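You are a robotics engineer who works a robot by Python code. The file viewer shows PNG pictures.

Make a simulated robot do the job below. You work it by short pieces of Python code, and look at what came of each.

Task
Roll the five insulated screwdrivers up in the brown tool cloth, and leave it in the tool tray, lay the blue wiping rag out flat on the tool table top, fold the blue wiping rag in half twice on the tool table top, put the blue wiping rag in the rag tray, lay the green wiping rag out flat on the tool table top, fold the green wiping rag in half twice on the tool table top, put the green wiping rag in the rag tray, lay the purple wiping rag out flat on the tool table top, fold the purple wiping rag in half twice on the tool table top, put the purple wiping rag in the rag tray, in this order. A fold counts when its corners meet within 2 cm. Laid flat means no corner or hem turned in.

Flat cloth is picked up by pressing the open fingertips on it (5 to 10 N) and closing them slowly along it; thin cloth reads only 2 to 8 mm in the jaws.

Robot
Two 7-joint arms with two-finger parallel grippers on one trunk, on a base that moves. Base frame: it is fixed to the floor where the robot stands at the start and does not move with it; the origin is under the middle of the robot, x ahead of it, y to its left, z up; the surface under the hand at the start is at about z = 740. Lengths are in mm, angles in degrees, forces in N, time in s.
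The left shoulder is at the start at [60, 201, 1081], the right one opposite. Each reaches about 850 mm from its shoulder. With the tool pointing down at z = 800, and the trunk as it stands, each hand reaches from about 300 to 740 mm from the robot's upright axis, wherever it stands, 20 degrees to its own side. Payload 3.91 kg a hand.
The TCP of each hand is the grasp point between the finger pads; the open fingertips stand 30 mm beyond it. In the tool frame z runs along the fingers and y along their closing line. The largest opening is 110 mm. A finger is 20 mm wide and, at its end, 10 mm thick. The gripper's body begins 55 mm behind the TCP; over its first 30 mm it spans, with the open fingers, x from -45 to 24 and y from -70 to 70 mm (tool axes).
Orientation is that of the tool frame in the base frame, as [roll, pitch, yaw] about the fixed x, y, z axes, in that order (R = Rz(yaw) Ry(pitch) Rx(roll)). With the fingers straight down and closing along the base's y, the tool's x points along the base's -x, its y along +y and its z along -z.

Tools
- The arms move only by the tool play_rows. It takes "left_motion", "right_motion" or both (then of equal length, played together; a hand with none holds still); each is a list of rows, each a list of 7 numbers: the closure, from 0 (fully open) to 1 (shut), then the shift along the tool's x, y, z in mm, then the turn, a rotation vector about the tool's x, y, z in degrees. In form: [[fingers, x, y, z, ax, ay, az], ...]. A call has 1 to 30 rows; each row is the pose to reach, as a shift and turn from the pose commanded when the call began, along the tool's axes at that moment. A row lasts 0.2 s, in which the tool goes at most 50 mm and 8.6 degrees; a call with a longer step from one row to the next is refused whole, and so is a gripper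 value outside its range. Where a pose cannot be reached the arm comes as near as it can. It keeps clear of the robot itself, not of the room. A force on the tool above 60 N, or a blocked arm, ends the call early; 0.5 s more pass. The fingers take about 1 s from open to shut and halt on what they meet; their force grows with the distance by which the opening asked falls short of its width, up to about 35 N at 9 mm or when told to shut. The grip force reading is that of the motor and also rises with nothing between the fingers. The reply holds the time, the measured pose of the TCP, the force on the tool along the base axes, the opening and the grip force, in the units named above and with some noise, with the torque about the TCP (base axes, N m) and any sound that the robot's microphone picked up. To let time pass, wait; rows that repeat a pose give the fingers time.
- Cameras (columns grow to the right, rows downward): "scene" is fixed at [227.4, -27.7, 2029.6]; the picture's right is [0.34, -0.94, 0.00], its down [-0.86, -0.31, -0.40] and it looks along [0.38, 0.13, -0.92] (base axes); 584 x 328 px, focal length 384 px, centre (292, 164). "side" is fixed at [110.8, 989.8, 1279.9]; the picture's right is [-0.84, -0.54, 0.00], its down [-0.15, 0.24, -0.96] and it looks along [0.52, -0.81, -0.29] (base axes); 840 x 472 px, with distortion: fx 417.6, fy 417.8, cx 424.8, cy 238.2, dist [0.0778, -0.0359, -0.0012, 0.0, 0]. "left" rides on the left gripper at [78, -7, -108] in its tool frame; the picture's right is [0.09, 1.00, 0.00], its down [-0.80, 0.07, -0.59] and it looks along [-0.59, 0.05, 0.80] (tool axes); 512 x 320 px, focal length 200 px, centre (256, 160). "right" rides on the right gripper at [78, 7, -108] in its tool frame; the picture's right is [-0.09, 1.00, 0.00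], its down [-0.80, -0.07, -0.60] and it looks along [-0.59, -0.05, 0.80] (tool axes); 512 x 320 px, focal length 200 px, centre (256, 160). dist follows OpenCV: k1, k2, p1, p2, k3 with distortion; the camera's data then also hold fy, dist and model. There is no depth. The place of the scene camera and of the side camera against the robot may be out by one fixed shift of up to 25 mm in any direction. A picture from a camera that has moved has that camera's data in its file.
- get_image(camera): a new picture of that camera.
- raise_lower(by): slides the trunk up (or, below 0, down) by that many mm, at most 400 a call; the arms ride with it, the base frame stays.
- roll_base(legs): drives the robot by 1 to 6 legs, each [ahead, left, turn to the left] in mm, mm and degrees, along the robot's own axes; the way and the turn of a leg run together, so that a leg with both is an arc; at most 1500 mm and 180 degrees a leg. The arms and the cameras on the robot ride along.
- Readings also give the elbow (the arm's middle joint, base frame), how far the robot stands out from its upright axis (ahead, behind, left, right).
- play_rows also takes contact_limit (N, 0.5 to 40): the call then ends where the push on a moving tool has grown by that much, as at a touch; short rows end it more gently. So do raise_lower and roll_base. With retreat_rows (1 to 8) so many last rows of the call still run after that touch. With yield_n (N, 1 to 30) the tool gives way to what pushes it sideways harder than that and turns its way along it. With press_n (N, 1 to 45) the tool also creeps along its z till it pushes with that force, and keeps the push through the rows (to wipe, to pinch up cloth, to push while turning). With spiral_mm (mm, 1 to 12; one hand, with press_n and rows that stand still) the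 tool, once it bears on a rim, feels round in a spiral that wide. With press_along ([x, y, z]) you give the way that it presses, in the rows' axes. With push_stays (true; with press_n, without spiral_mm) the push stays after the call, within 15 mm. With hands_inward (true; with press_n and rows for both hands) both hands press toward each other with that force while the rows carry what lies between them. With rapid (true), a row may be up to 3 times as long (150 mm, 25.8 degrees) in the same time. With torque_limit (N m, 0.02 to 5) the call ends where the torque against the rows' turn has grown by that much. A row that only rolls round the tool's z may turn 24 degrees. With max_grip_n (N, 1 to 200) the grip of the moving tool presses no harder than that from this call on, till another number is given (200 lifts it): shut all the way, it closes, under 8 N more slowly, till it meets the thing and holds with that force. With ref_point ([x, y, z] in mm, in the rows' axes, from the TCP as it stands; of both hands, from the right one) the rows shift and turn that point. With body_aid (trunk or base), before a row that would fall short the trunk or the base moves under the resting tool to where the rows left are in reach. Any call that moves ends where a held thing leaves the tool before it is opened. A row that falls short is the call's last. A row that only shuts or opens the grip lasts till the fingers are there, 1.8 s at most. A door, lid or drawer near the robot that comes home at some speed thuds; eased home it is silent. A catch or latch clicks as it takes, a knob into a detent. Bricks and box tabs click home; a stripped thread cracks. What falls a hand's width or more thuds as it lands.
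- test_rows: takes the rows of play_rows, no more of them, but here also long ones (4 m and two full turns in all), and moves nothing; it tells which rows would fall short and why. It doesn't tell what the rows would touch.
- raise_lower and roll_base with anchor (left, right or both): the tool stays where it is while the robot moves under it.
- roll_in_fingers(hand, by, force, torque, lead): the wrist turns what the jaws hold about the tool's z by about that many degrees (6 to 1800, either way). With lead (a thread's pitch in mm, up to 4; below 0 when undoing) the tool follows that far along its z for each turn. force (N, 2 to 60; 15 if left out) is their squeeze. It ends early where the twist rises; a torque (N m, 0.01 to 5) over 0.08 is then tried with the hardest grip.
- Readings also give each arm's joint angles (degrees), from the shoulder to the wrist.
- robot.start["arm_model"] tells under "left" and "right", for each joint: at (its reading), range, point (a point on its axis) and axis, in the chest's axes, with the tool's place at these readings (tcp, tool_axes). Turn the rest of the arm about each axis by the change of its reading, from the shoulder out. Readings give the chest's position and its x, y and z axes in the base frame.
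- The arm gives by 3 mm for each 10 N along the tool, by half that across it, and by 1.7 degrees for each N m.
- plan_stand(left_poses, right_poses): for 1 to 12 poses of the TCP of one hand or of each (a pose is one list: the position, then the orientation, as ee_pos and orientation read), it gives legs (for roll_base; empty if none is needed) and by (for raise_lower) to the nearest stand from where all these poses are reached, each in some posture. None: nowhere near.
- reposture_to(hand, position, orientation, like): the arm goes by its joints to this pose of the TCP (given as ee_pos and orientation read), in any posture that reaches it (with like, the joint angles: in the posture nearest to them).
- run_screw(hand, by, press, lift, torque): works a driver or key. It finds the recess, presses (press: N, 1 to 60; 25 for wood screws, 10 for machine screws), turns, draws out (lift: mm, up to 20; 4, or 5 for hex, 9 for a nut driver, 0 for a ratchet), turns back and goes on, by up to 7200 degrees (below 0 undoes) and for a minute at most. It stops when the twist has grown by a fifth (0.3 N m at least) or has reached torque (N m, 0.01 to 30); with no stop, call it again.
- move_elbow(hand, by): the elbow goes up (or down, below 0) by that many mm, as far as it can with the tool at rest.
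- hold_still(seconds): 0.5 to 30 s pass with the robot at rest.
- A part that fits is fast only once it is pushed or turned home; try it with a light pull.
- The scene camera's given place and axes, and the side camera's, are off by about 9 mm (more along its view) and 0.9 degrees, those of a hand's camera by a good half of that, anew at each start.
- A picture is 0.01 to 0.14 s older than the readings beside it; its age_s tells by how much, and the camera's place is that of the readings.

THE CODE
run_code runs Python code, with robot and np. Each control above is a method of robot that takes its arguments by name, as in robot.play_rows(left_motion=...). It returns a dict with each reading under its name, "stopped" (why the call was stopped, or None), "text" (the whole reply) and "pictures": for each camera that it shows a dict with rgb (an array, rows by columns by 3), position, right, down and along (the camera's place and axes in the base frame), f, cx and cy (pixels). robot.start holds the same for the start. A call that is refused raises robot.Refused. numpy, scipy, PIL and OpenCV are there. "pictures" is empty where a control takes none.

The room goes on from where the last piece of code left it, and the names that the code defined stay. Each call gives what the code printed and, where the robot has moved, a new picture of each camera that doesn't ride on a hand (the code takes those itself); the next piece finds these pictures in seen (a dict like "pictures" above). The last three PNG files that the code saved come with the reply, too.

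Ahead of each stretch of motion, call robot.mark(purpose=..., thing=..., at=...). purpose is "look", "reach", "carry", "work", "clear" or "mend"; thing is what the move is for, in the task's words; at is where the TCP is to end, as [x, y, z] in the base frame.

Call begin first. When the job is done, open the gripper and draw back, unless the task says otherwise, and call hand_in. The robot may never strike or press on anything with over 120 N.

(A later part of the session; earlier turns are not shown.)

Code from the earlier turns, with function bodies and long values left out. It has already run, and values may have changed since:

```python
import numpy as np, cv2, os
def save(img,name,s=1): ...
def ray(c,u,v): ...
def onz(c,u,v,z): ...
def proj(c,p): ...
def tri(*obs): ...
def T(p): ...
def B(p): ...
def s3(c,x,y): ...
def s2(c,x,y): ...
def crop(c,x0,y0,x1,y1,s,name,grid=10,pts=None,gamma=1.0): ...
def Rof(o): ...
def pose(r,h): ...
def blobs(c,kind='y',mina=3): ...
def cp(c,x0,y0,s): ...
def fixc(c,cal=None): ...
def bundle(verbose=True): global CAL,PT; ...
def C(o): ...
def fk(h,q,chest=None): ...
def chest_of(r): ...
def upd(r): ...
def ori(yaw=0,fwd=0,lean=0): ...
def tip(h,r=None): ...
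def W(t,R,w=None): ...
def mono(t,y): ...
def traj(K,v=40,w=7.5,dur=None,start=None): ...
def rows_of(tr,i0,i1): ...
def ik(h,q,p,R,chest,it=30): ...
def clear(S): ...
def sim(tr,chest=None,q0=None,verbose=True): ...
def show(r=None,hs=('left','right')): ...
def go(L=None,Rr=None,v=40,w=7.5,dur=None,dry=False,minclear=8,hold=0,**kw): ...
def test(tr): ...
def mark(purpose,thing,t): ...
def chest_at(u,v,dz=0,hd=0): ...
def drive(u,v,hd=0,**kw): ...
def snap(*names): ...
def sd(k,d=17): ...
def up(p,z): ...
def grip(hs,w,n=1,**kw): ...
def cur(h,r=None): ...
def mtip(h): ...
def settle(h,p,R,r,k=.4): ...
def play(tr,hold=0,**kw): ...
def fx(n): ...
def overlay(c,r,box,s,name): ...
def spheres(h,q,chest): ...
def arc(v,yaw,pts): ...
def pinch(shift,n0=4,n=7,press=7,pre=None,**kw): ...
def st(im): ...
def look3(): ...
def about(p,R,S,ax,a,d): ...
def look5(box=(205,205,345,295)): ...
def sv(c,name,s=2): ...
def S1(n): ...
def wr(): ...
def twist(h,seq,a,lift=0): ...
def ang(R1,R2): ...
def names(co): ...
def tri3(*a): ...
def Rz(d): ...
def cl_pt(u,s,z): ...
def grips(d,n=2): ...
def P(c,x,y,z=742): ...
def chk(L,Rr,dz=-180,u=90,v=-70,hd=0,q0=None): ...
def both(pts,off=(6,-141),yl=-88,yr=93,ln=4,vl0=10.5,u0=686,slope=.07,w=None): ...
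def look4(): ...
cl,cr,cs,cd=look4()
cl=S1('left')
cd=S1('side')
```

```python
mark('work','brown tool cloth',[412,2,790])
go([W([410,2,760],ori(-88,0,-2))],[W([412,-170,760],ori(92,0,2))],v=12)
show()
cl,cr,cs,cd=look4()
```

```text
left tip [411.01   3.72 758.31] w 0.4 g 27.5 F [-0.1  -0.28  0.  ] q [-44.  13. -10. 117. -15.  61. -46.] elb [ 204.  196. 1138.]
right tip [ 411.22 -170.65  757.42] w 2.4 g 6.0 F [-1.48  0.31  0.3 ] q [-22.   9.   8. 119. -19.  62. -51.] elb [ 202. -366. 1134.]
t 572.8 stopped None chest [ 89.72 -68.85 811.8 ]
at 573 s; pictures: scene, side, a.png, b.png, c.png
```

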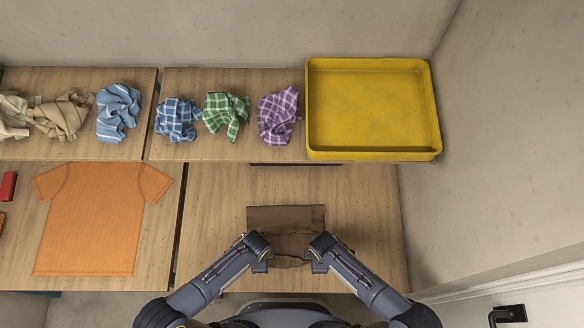

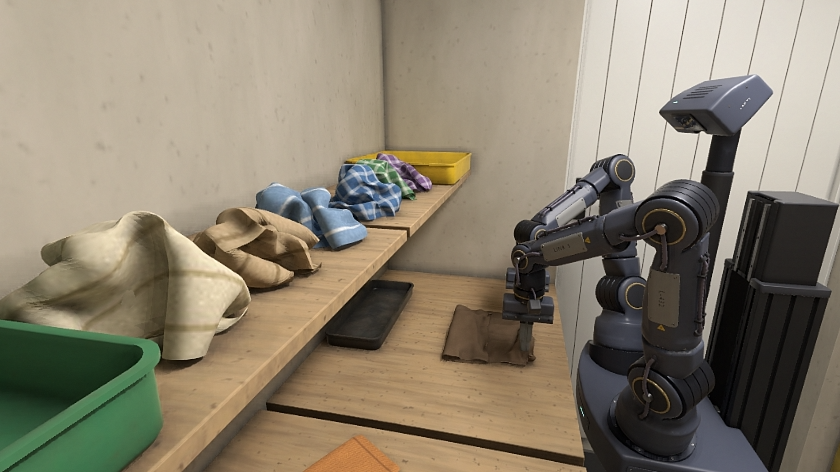

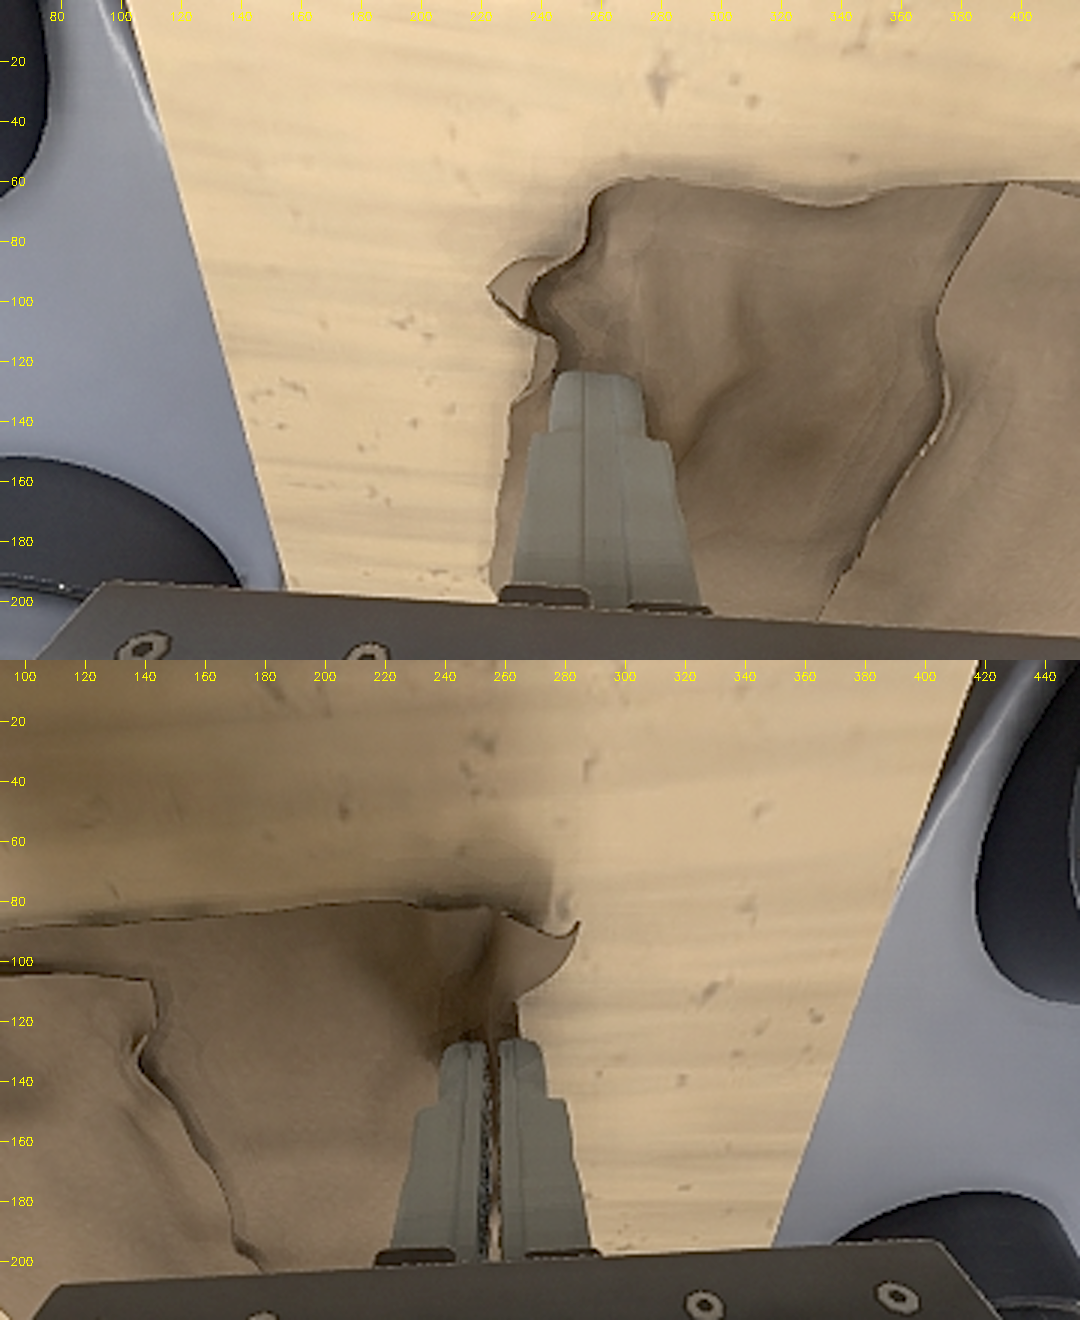

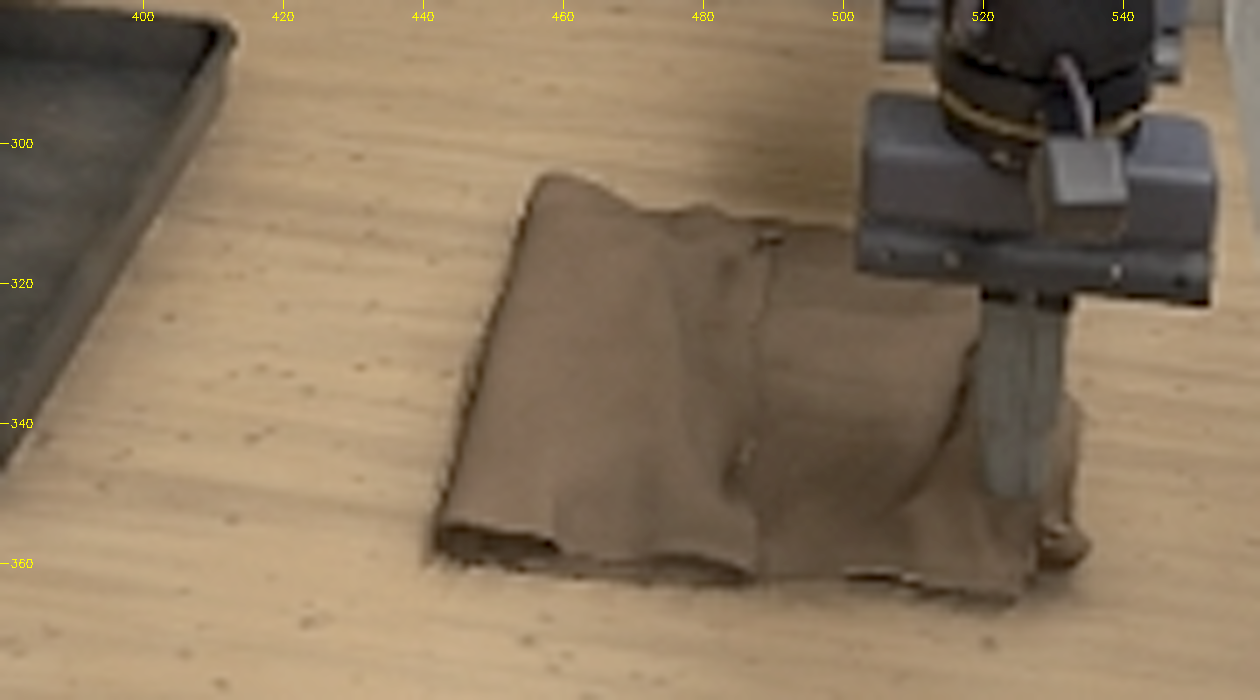

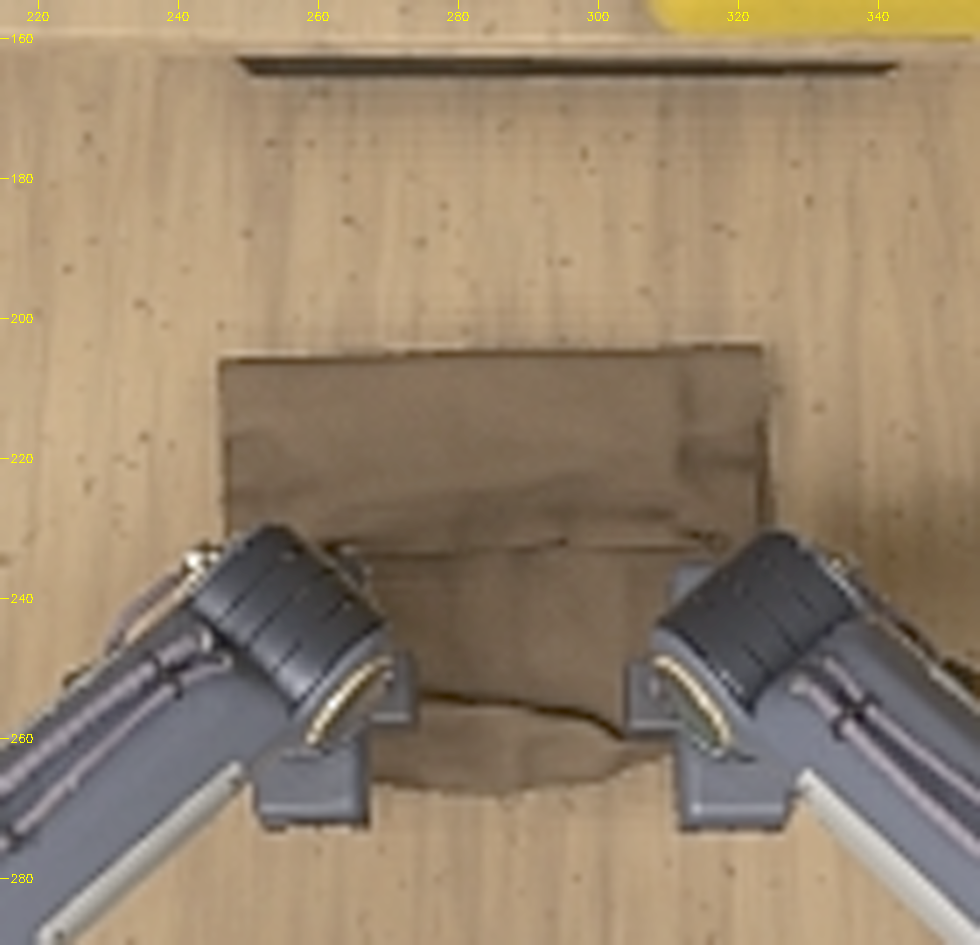

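```python
for xy in [(238,118),(230,135),(227,160),(224,185)]: print('edge',P(cl,*xy))
for xy in [(305,125),(295,140),(286,155)]: print('ridge',P(cl,*xy,747))
for xy in [(274,254),(288,255),(298,257.5),(274,266.5),(285,268),(298,266.5)]: print('S',P(cs,*xy,744))
crop(cl,200,40,380,210,7,'a.png',grid=10,gamma=.9)
```

```text
edge [395.6   8.4 742. ]
edge [390.1  -7.7 742. ]
edge [388.6 -34.3 742. ]
edge [386.8 -66.7 742. ]
ridge [447.4  11.5 747. ]
ridge [443.1  -2.8 747. ]
ridge [439.1 -18.5 747. ]
S [430.9 -32.  744. ]
S [428.1 -78.8 744. ]
S [ 420.2 -112.2  744. ]
S [390.1 -33.2 744. ]
S [385.7 -69.5 744. ]
S [ 390.9 -112.3  744. ]
at 573 s; pictures: a.png
```

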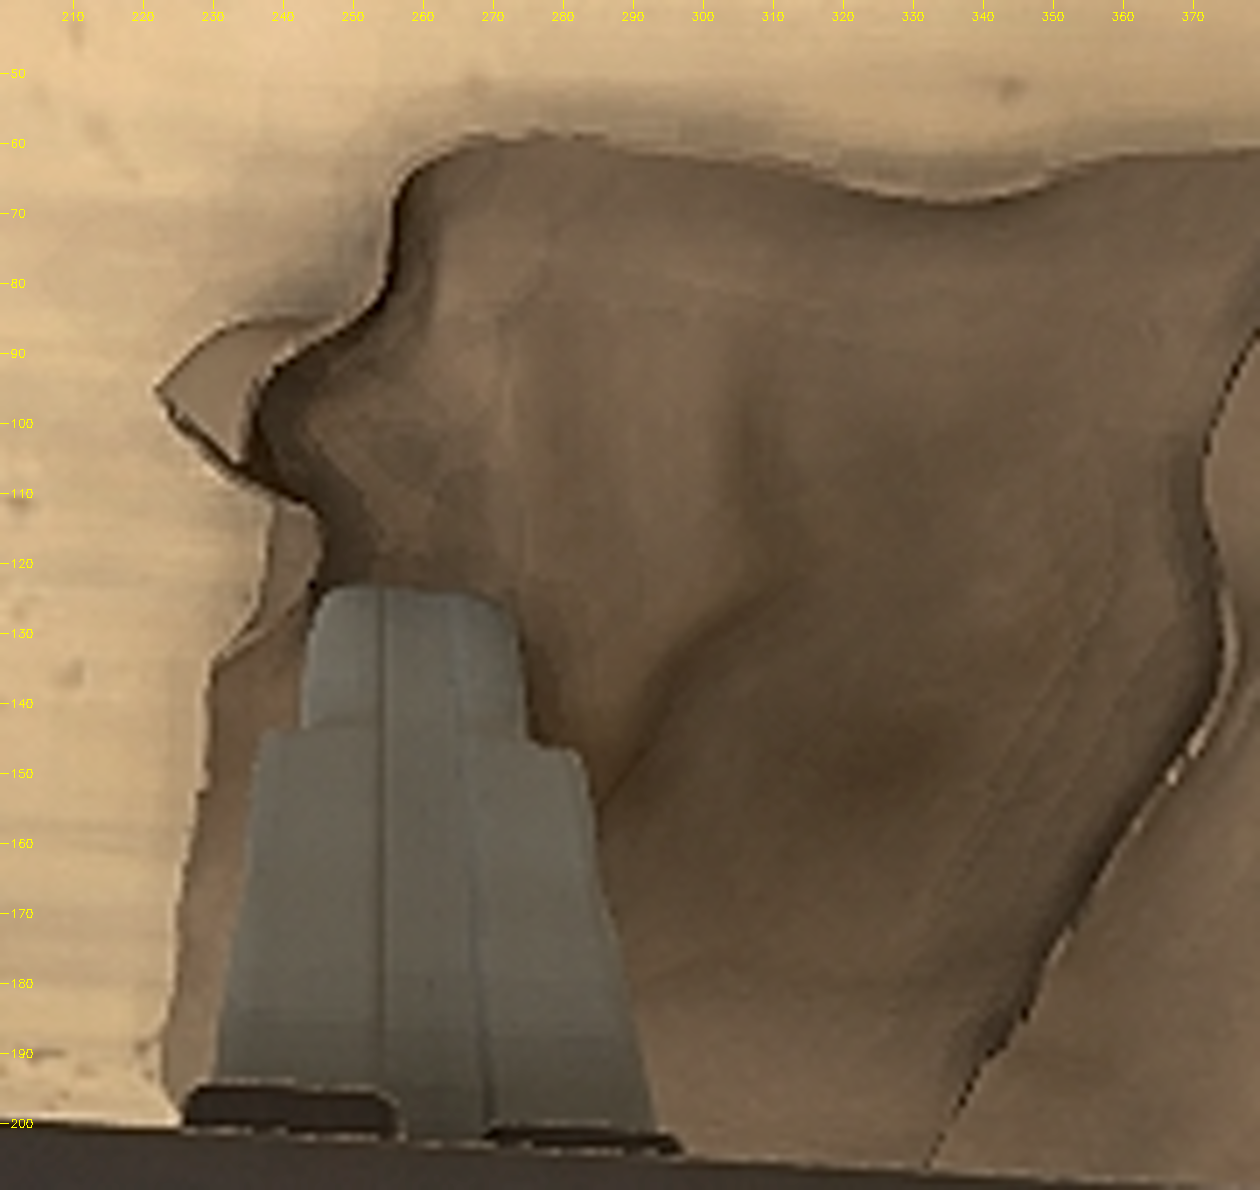

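```python
mark('mend','brown tool cloth',[407,-22,772])
go([W([407,-15,759],ori(-88,0,-3),29),W([407,-22,752],ori(-88,0,-4),29),W([407,-22,744.5],ori(-88,0,-4),29)],v=14,dur=[3,1.5,1.5])
r=pinch({'left':[4,0,0]},press=8)
show()
cl,cr,cs,cd=look4()
```

```text
left tip [410.27 -22.63 741.56] w 1.8 g 35.3 F [-1.68 -0.25  8.1 ] q [-44.  17.  -9. 117. -13.  56. -45.] elb [ 222.  176. 1138.]
right tip [ 410.96 -170.77  757.12] w 2.4 g 5.9 F [0.17 0.47 0.  ] q [-22.   9.   8. 119. -19.  62. -51.] elb [ 202. -366. 1134.]
t 588.1 stopped None chest [ 89.49 -68.87 811.9 ]
at 588 s; pictures: scene, side, a.png, b.png, c.png
```

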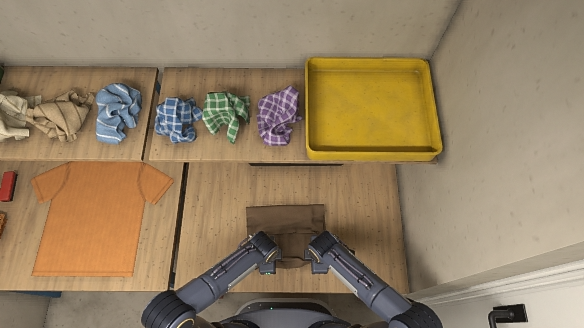

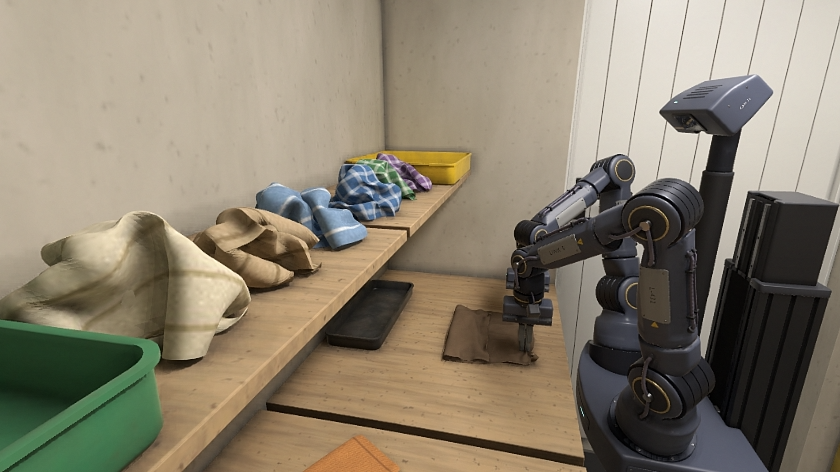

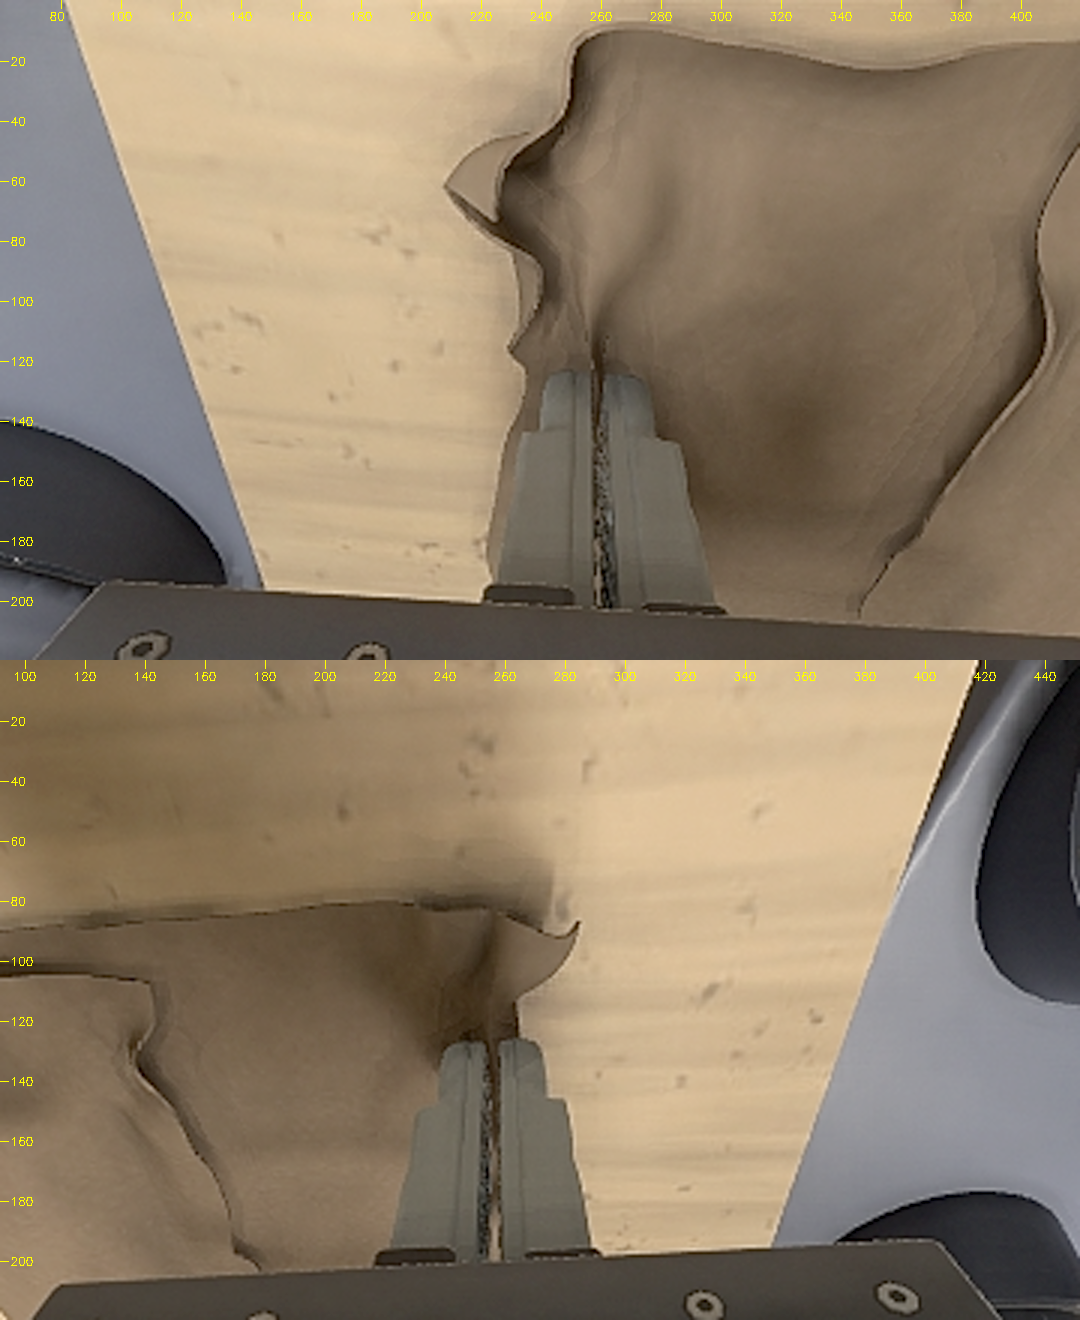

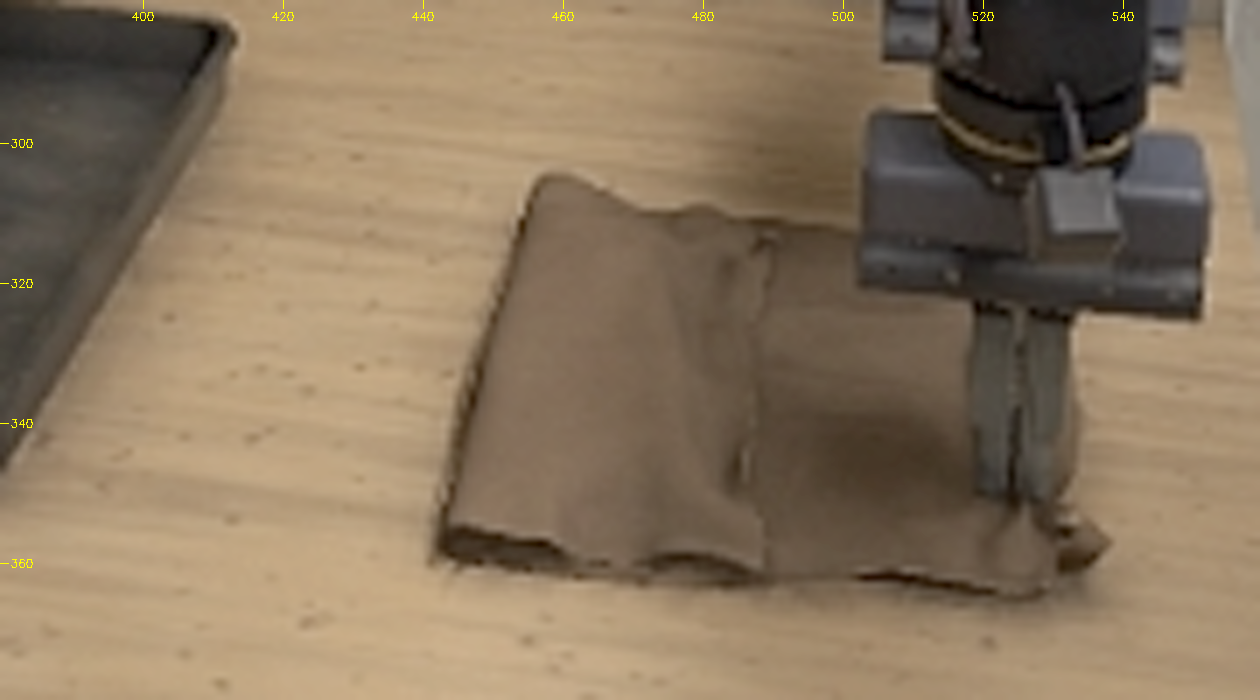

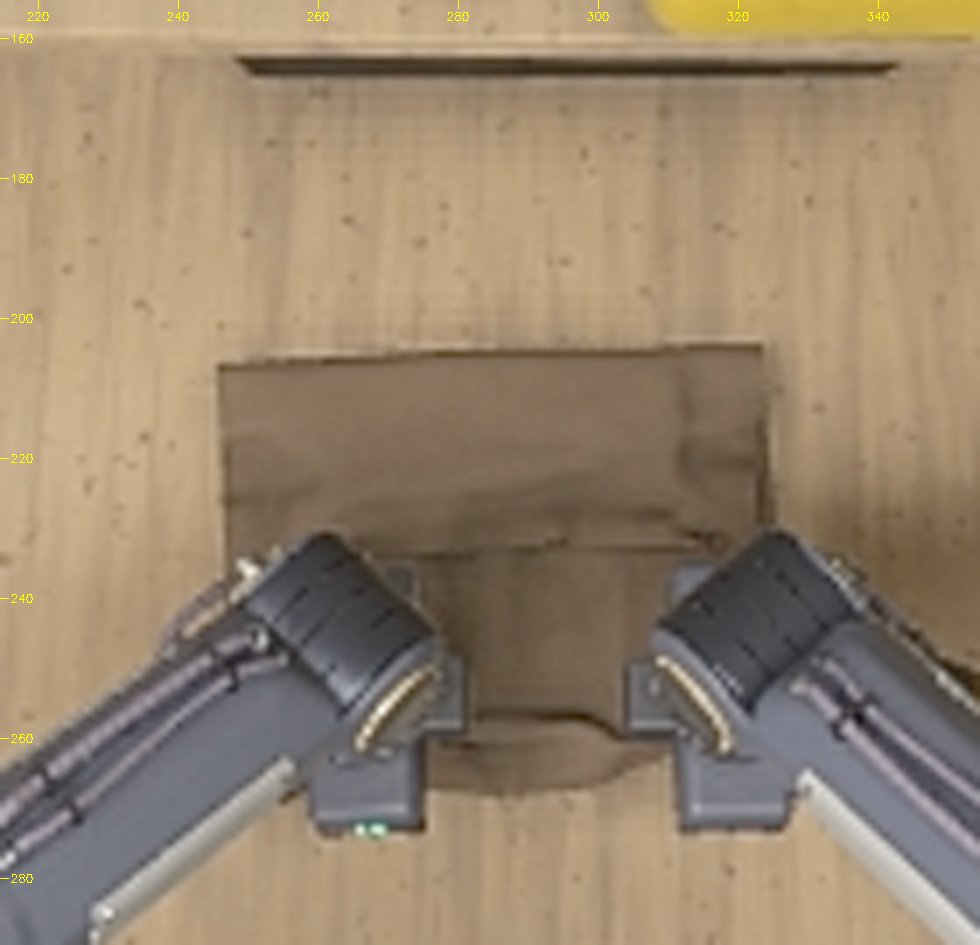

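```python
mark('work','brown tool cloth',[607,-12,795])
pts=[(418,770),(440,808),(480,840),(525,851),(565,836),(592,803),(604,776)]
L=[W([u,-22.5+(u-410)*.05,z],ori(-88,(u-410)*.03,-4)) for u,z in pts]
Rr=[W([u+(u-410)*.06,-171+(u-410)*.05,z+3*np.sin((u-410)/200*np.pi)],ori(92,(u-410)*.03,3)) for u,z in pts]
go(L,Rr,v=24,dry=True);go(L,Rr,v=24)
show()
cl,cr,cs,cd=look4()
```

```text
sim left rows 14 clear (19, 'wrist-shelf', 11) ikerr 0.3 q [-31.  35. -11.  81. -12.  65. -63.] elbow [ 313.  134. 1106.]
 sim right rows 14 clear (10, 'wrist-shelf', 11) ikerr 0.2 q [-17.  33.   4.  81. -22.  68. -64.] elbow [ 328. -317. 1095.]
 arms (76, 'body/body', 0)
left tip [604.07 -13.16 773.84] w 1.8 g 34.9 F [ 0.36  0.4  -0.5 ] q [-31.  35. -12.  82. -12.  64. -63.] elb [ 315.  132. 1106.]
right tip [ 616.58 -162.16  774.58] w 2.4 g 5.7 F [-0.13 -0.38  0.3 ] q [-16.  33.   5.  82. -22.  68. -63.] elb [ 329. -317. 1091.]
t 591.5 stopped None chest [ 90.13 -68.89 811.6 ]
at 592 s; pictures: scene, side, a.png, b.png, c.png
```

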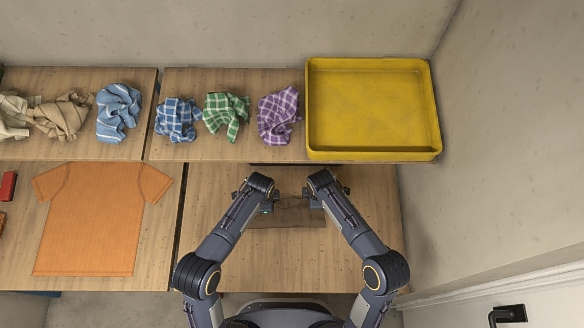

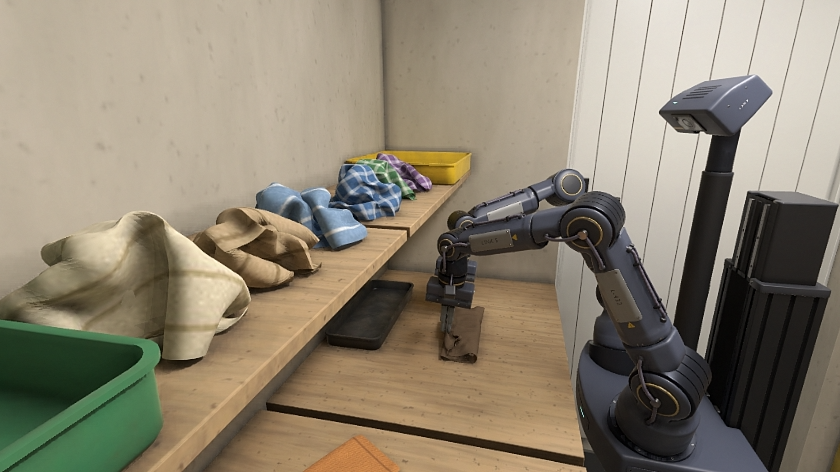

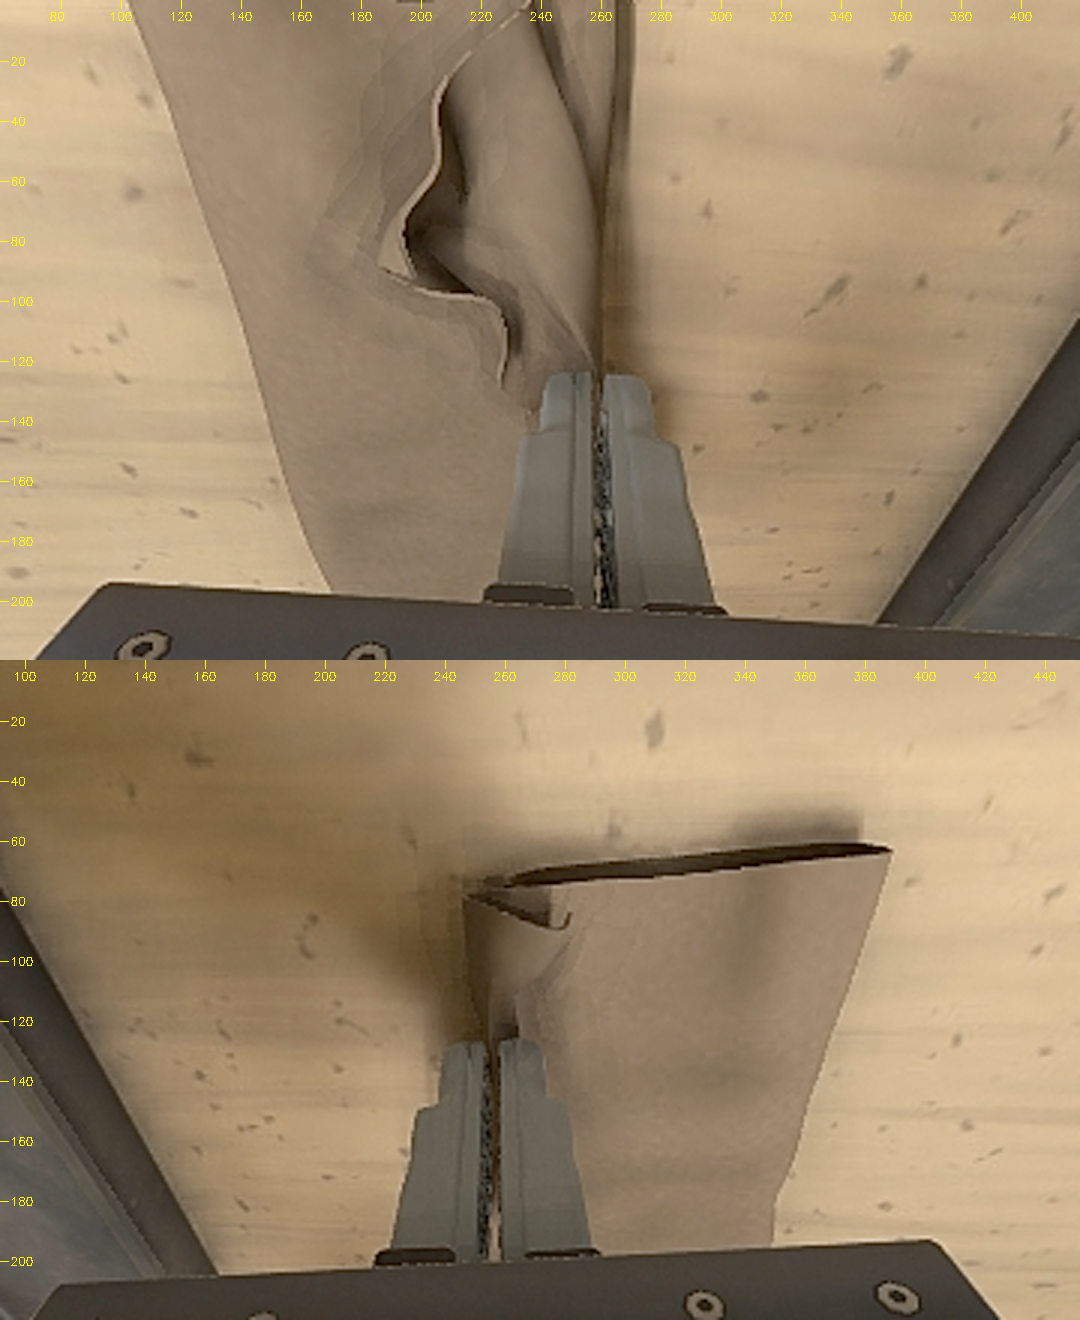

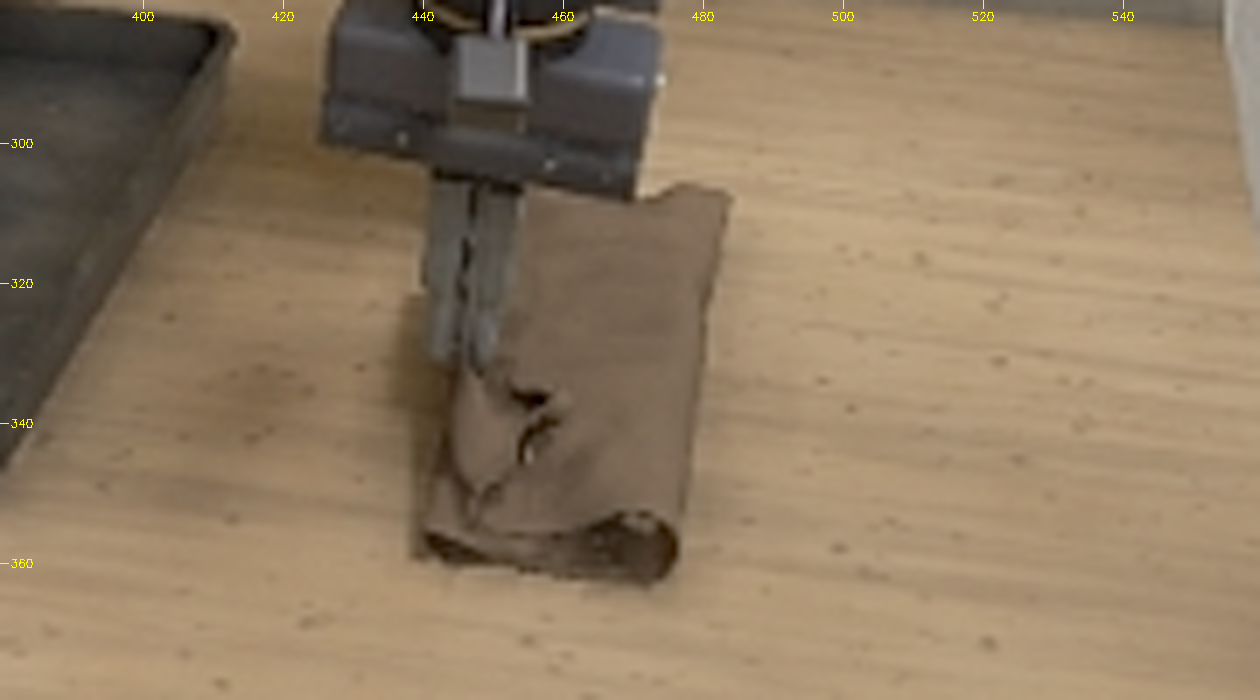

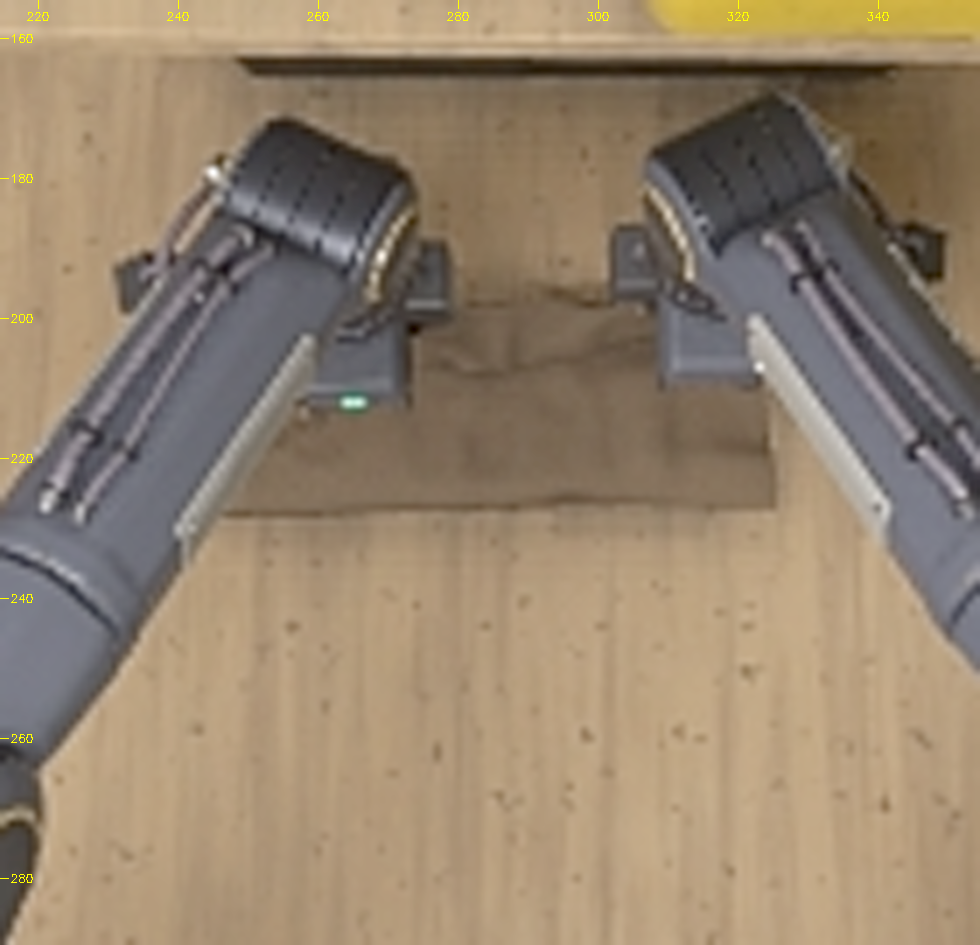

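```python
mark('clear','brown tool cloth',[655,0,782])
L=[W([611,-13,767],ori(-88,6,-4)),W([623,-12,764],ori(-88,6,-4),22),W([642,-4,755],ori(-88,6,-4),24),W([660,6,750],ori(-88,6,-4),24),W([662,22,780],ori(-88,6,-4),30)]
Rr=[W([622,-162,766],ori(92,6,3)),W([634,-161,762],ori(92,6,3),22),W([651,-161,754],ori(92,6,3),24),W([667,-161,750],ori(92,6,3),24),W([668,-168,780],ori(92,6,3),30)]
go(L,Rr,v=[10,12,12,12,25],dur=[0,3,0,0,0])
show()
cl,cr,cs,cd=look4()
```

```text
left tip [662.15  20.63 779.34] w 30.1 g 0.0 F [ 0.52  0.56 -1.1 ] q [-24.  41. -11.  69. -11.  70. -70.] elb [ 349.  136. 1083.]
right tip [ 669.77 -168.37  779.3 ] w 30.0 g 0.0 F [-1.34 -0.48 -0.5 ] q [-14.  40.   5.  68. -22.  72. -68.] elb [ 364. -306. 1069.]
t 594.1 stopped None chest [ 91.6 -71.  811. ]
at 594 s; pictures: scene, side, a.png, b.png, c.png
```

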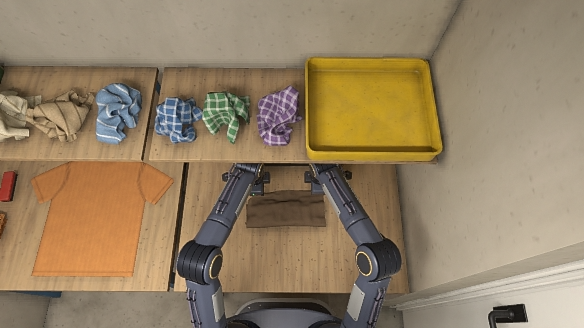

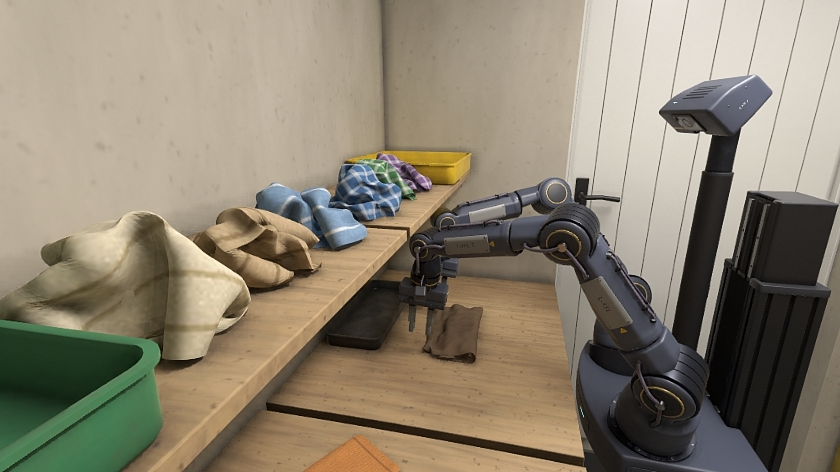

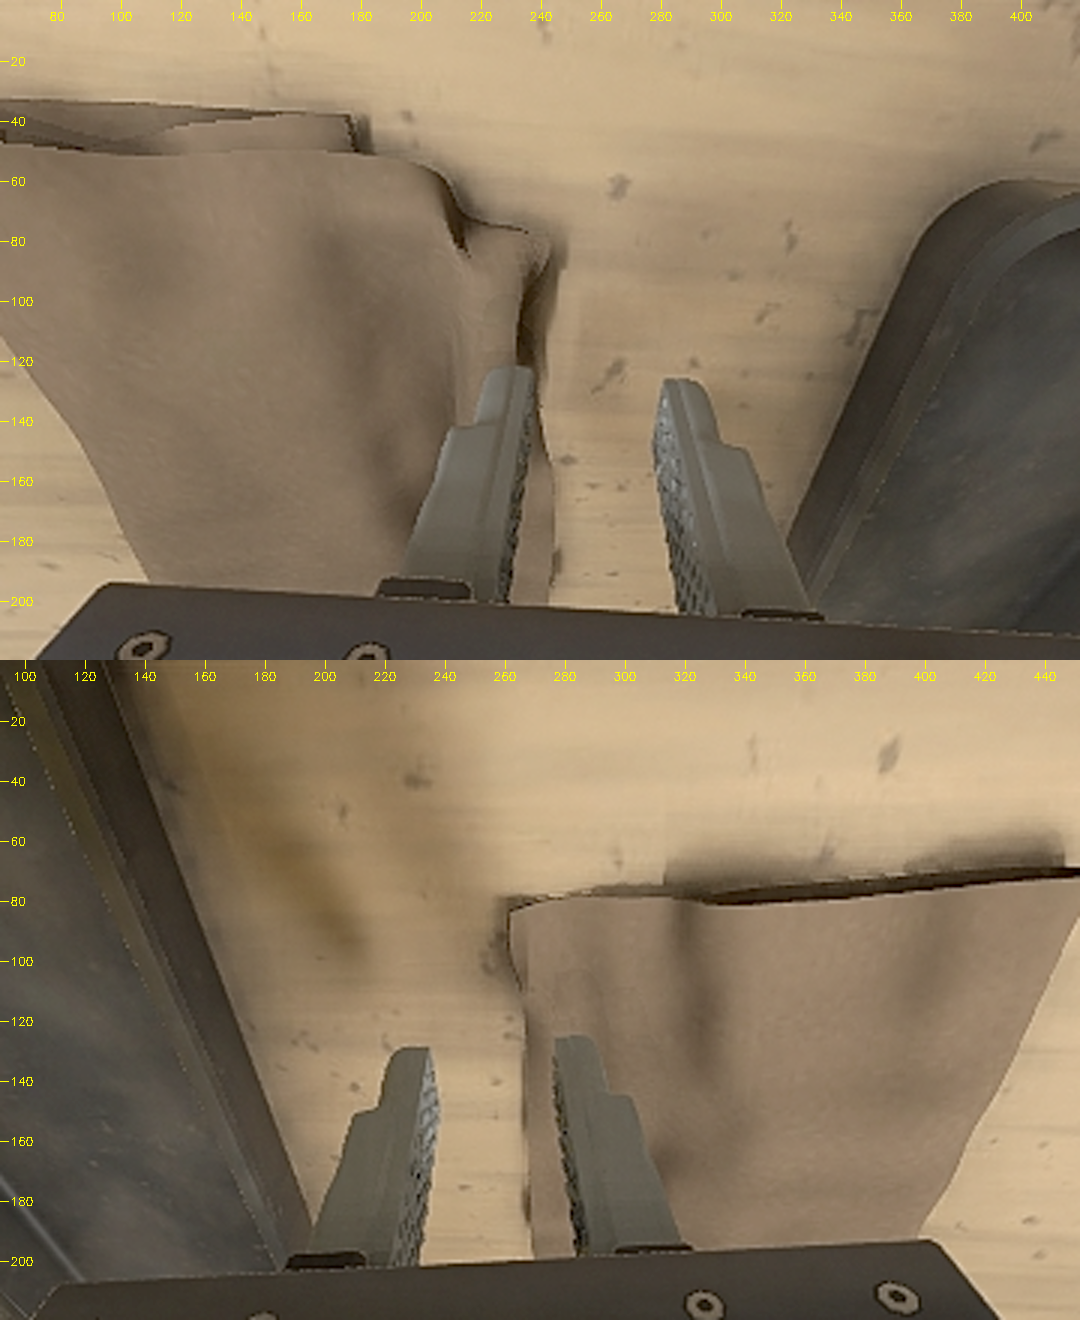

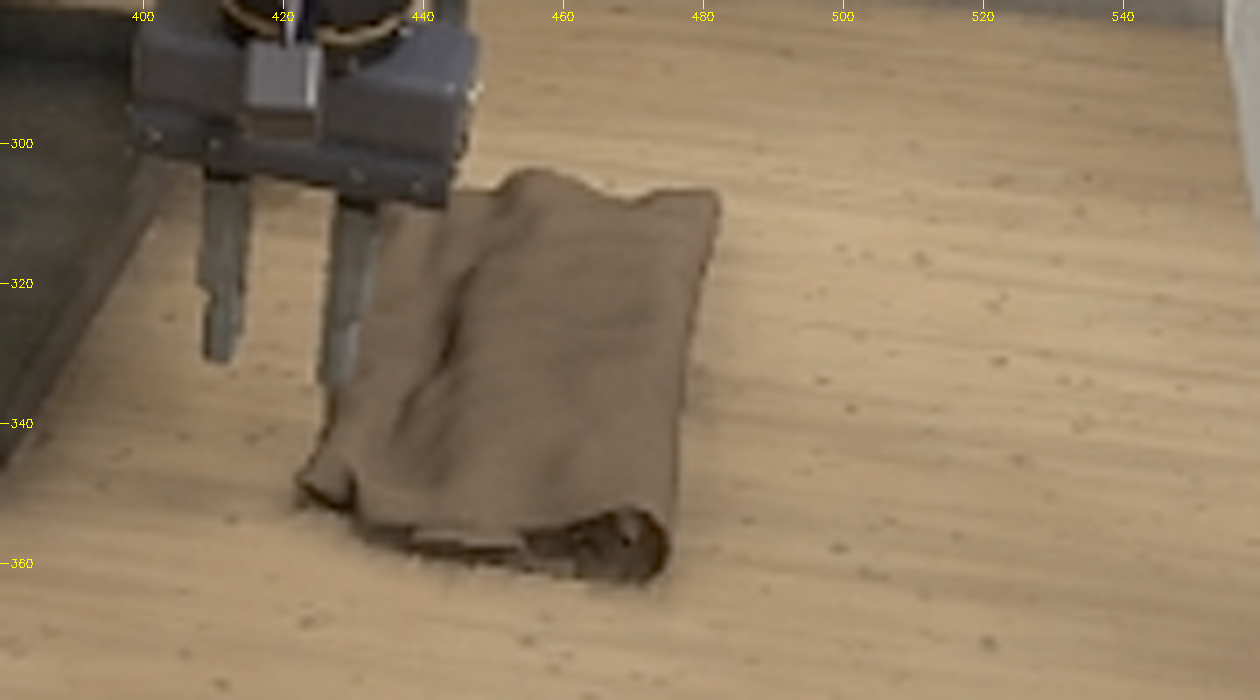

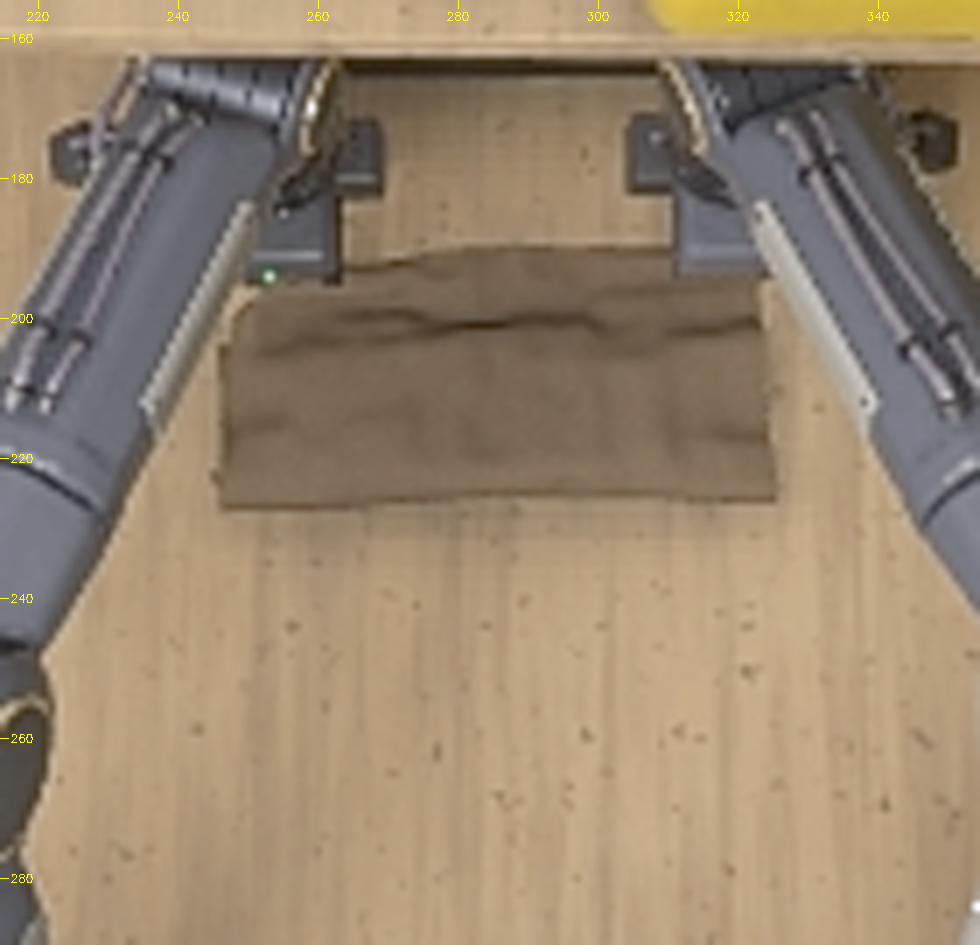

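```python
for f in (14,20,26):
    print(f)
    chk([W([u,v,z],ori(-90,ff,-2)) for u,v,z,ff in [(700,25,805,f*.6),(760,12,812,f*.85),(815,8,805,f),(825,8,752,f)]],[W([u,v-232,z],ori(90,ff,2)) for u,v,z,ff in [(700,25,805,f*.6),(760,12,812,f*.85),(815,8,805,f),(825,8,752,f)]],-270)
mark('reach','brown tool cloth',[558,50,810])
L=[W([610,42,790],ori(-88,3,-2),42),W([560,50,782],ori(-87,0,-1),48)]
Rr=[W([618,-180,790],ori(92,3,2),42),W([569,-185,782],ori(93,0,1),48)]
go(L,Rr,v=32)
show()
cl,cr,cs,cd=look4()
```

```text
14
 l [700.  25. 805.] e0 (12, 'fore-shelf') [-23  45 -11  57 -12  76 -73] r [ 700. -207.  805.] e0 (13, 'fore-shelf') [-12  42   4  59 -23  77 -72]
 l [760.  12. 812.] e0 (10, 'wrist-shelf') [-21  56 -11  36 -12  81 -75] r [ 760. -220.  812.] e0 (10, 'wrist-shelf') [-11  51   4  41 -23  81 -77]
 l [815.   8. 805.] e64 (48, 'body-wallB') [-16  78 -10   2 -11  99 -80] r [ 815. -224.  805.] e0 (19, 'wrist-shelf') [-10  69   4   7 -24  93 -85]
 l [825.   8. 752.] e16 (29, 'body-wallB') [-15  80 -10   2 -11  91 -80] r [ 825. -224.  752.] e0 (27, 'body-wallB') [ -8  69   4  17 -24  83 -83]
20
 l [700.  25. 805.] e0 (13, 'fore-shelf') [-24  43 -12  62 -13  70 -72] r [ 700. -207.  805.] e0 (14, 'fore-shelf') [-12  39   4  64 -24  71 -70]
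 l [760.  12. 812.] e0 (15, 'fore-shelf') [-23  51 -11  47 -13  71 -74] r [ 760. -220.  812.] e0 (15, 'fore-shelf') [-11  46   4  50 -25  71 -75]
 l [815.   8. 805.] e0 (26, 'wrist-shelf') [-19  63 -11  26 -13  77 -77] r [ 815. -224.  805.] e0 (26, 'wrist-shelf') [-10  57   4  32 -25  75 -79]
 l [825.   8. 752.] e0 (40, 'body-wallB') [-18  65 -11  30 -13  69 -76] r [ 825. -224.  752.] e0 (40, 'body-wallB') [ -8  60   4  36 -25  68 -79]
26
 l [700.  25. 805.] e0 (17, 'fore-shelf') [-26  40 -12  67 -15  64 -71] r [ 700. -207.  805.] e0 (18, 'fore-shelf') [-13  37   4  68 -25  66 -69]
 l [760.  12. 812.] e0 (17, 'fore-shelf') [-24  47 -12  55 -15  62 -72] r [ 760. -220.  812.] e0 (18, 'fore-shelf') [-11  43   3  58 -27  63 -72]
 l [815.   8. 805.] e0 (34, 'fore-shelf') [-21  56 -12  41 -15  63 -74] r [ 815. -224.  805.] e0 (33, 'fore-shelf') [ -9  51   4  45 -27  62 -76]
 l [825.   8. 752.] e0 (33, 'body-btray') [-20  60 -12  44 -15  57 -73] r [ 825. -224.  752.] e0 (33, 'body-btray') [ -8  55   3  48 -27  56 -75]
left tip [560.77  49.69 779.71] w 48.3 g 0.2 F [ 0.03  0.09 -0.2 ] q [-28.  28. -12.  89. -14.  70. -65.] elb [ 287.  166. 1118.]
right tip [ 568.33 -187.08  780.9 ] w 48.3 g 0.0 F [ 0.45  0.37 -0.1 ] q [-15.  28.   5.  88. -22.  72. -64.] elb [ 304. -336. 1109.]
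t 595.5 stopped None chest [ 91.41 -70.94 811.1 ]
at 596 s; pictures: scene, side, a.png, b.png, c.png
```

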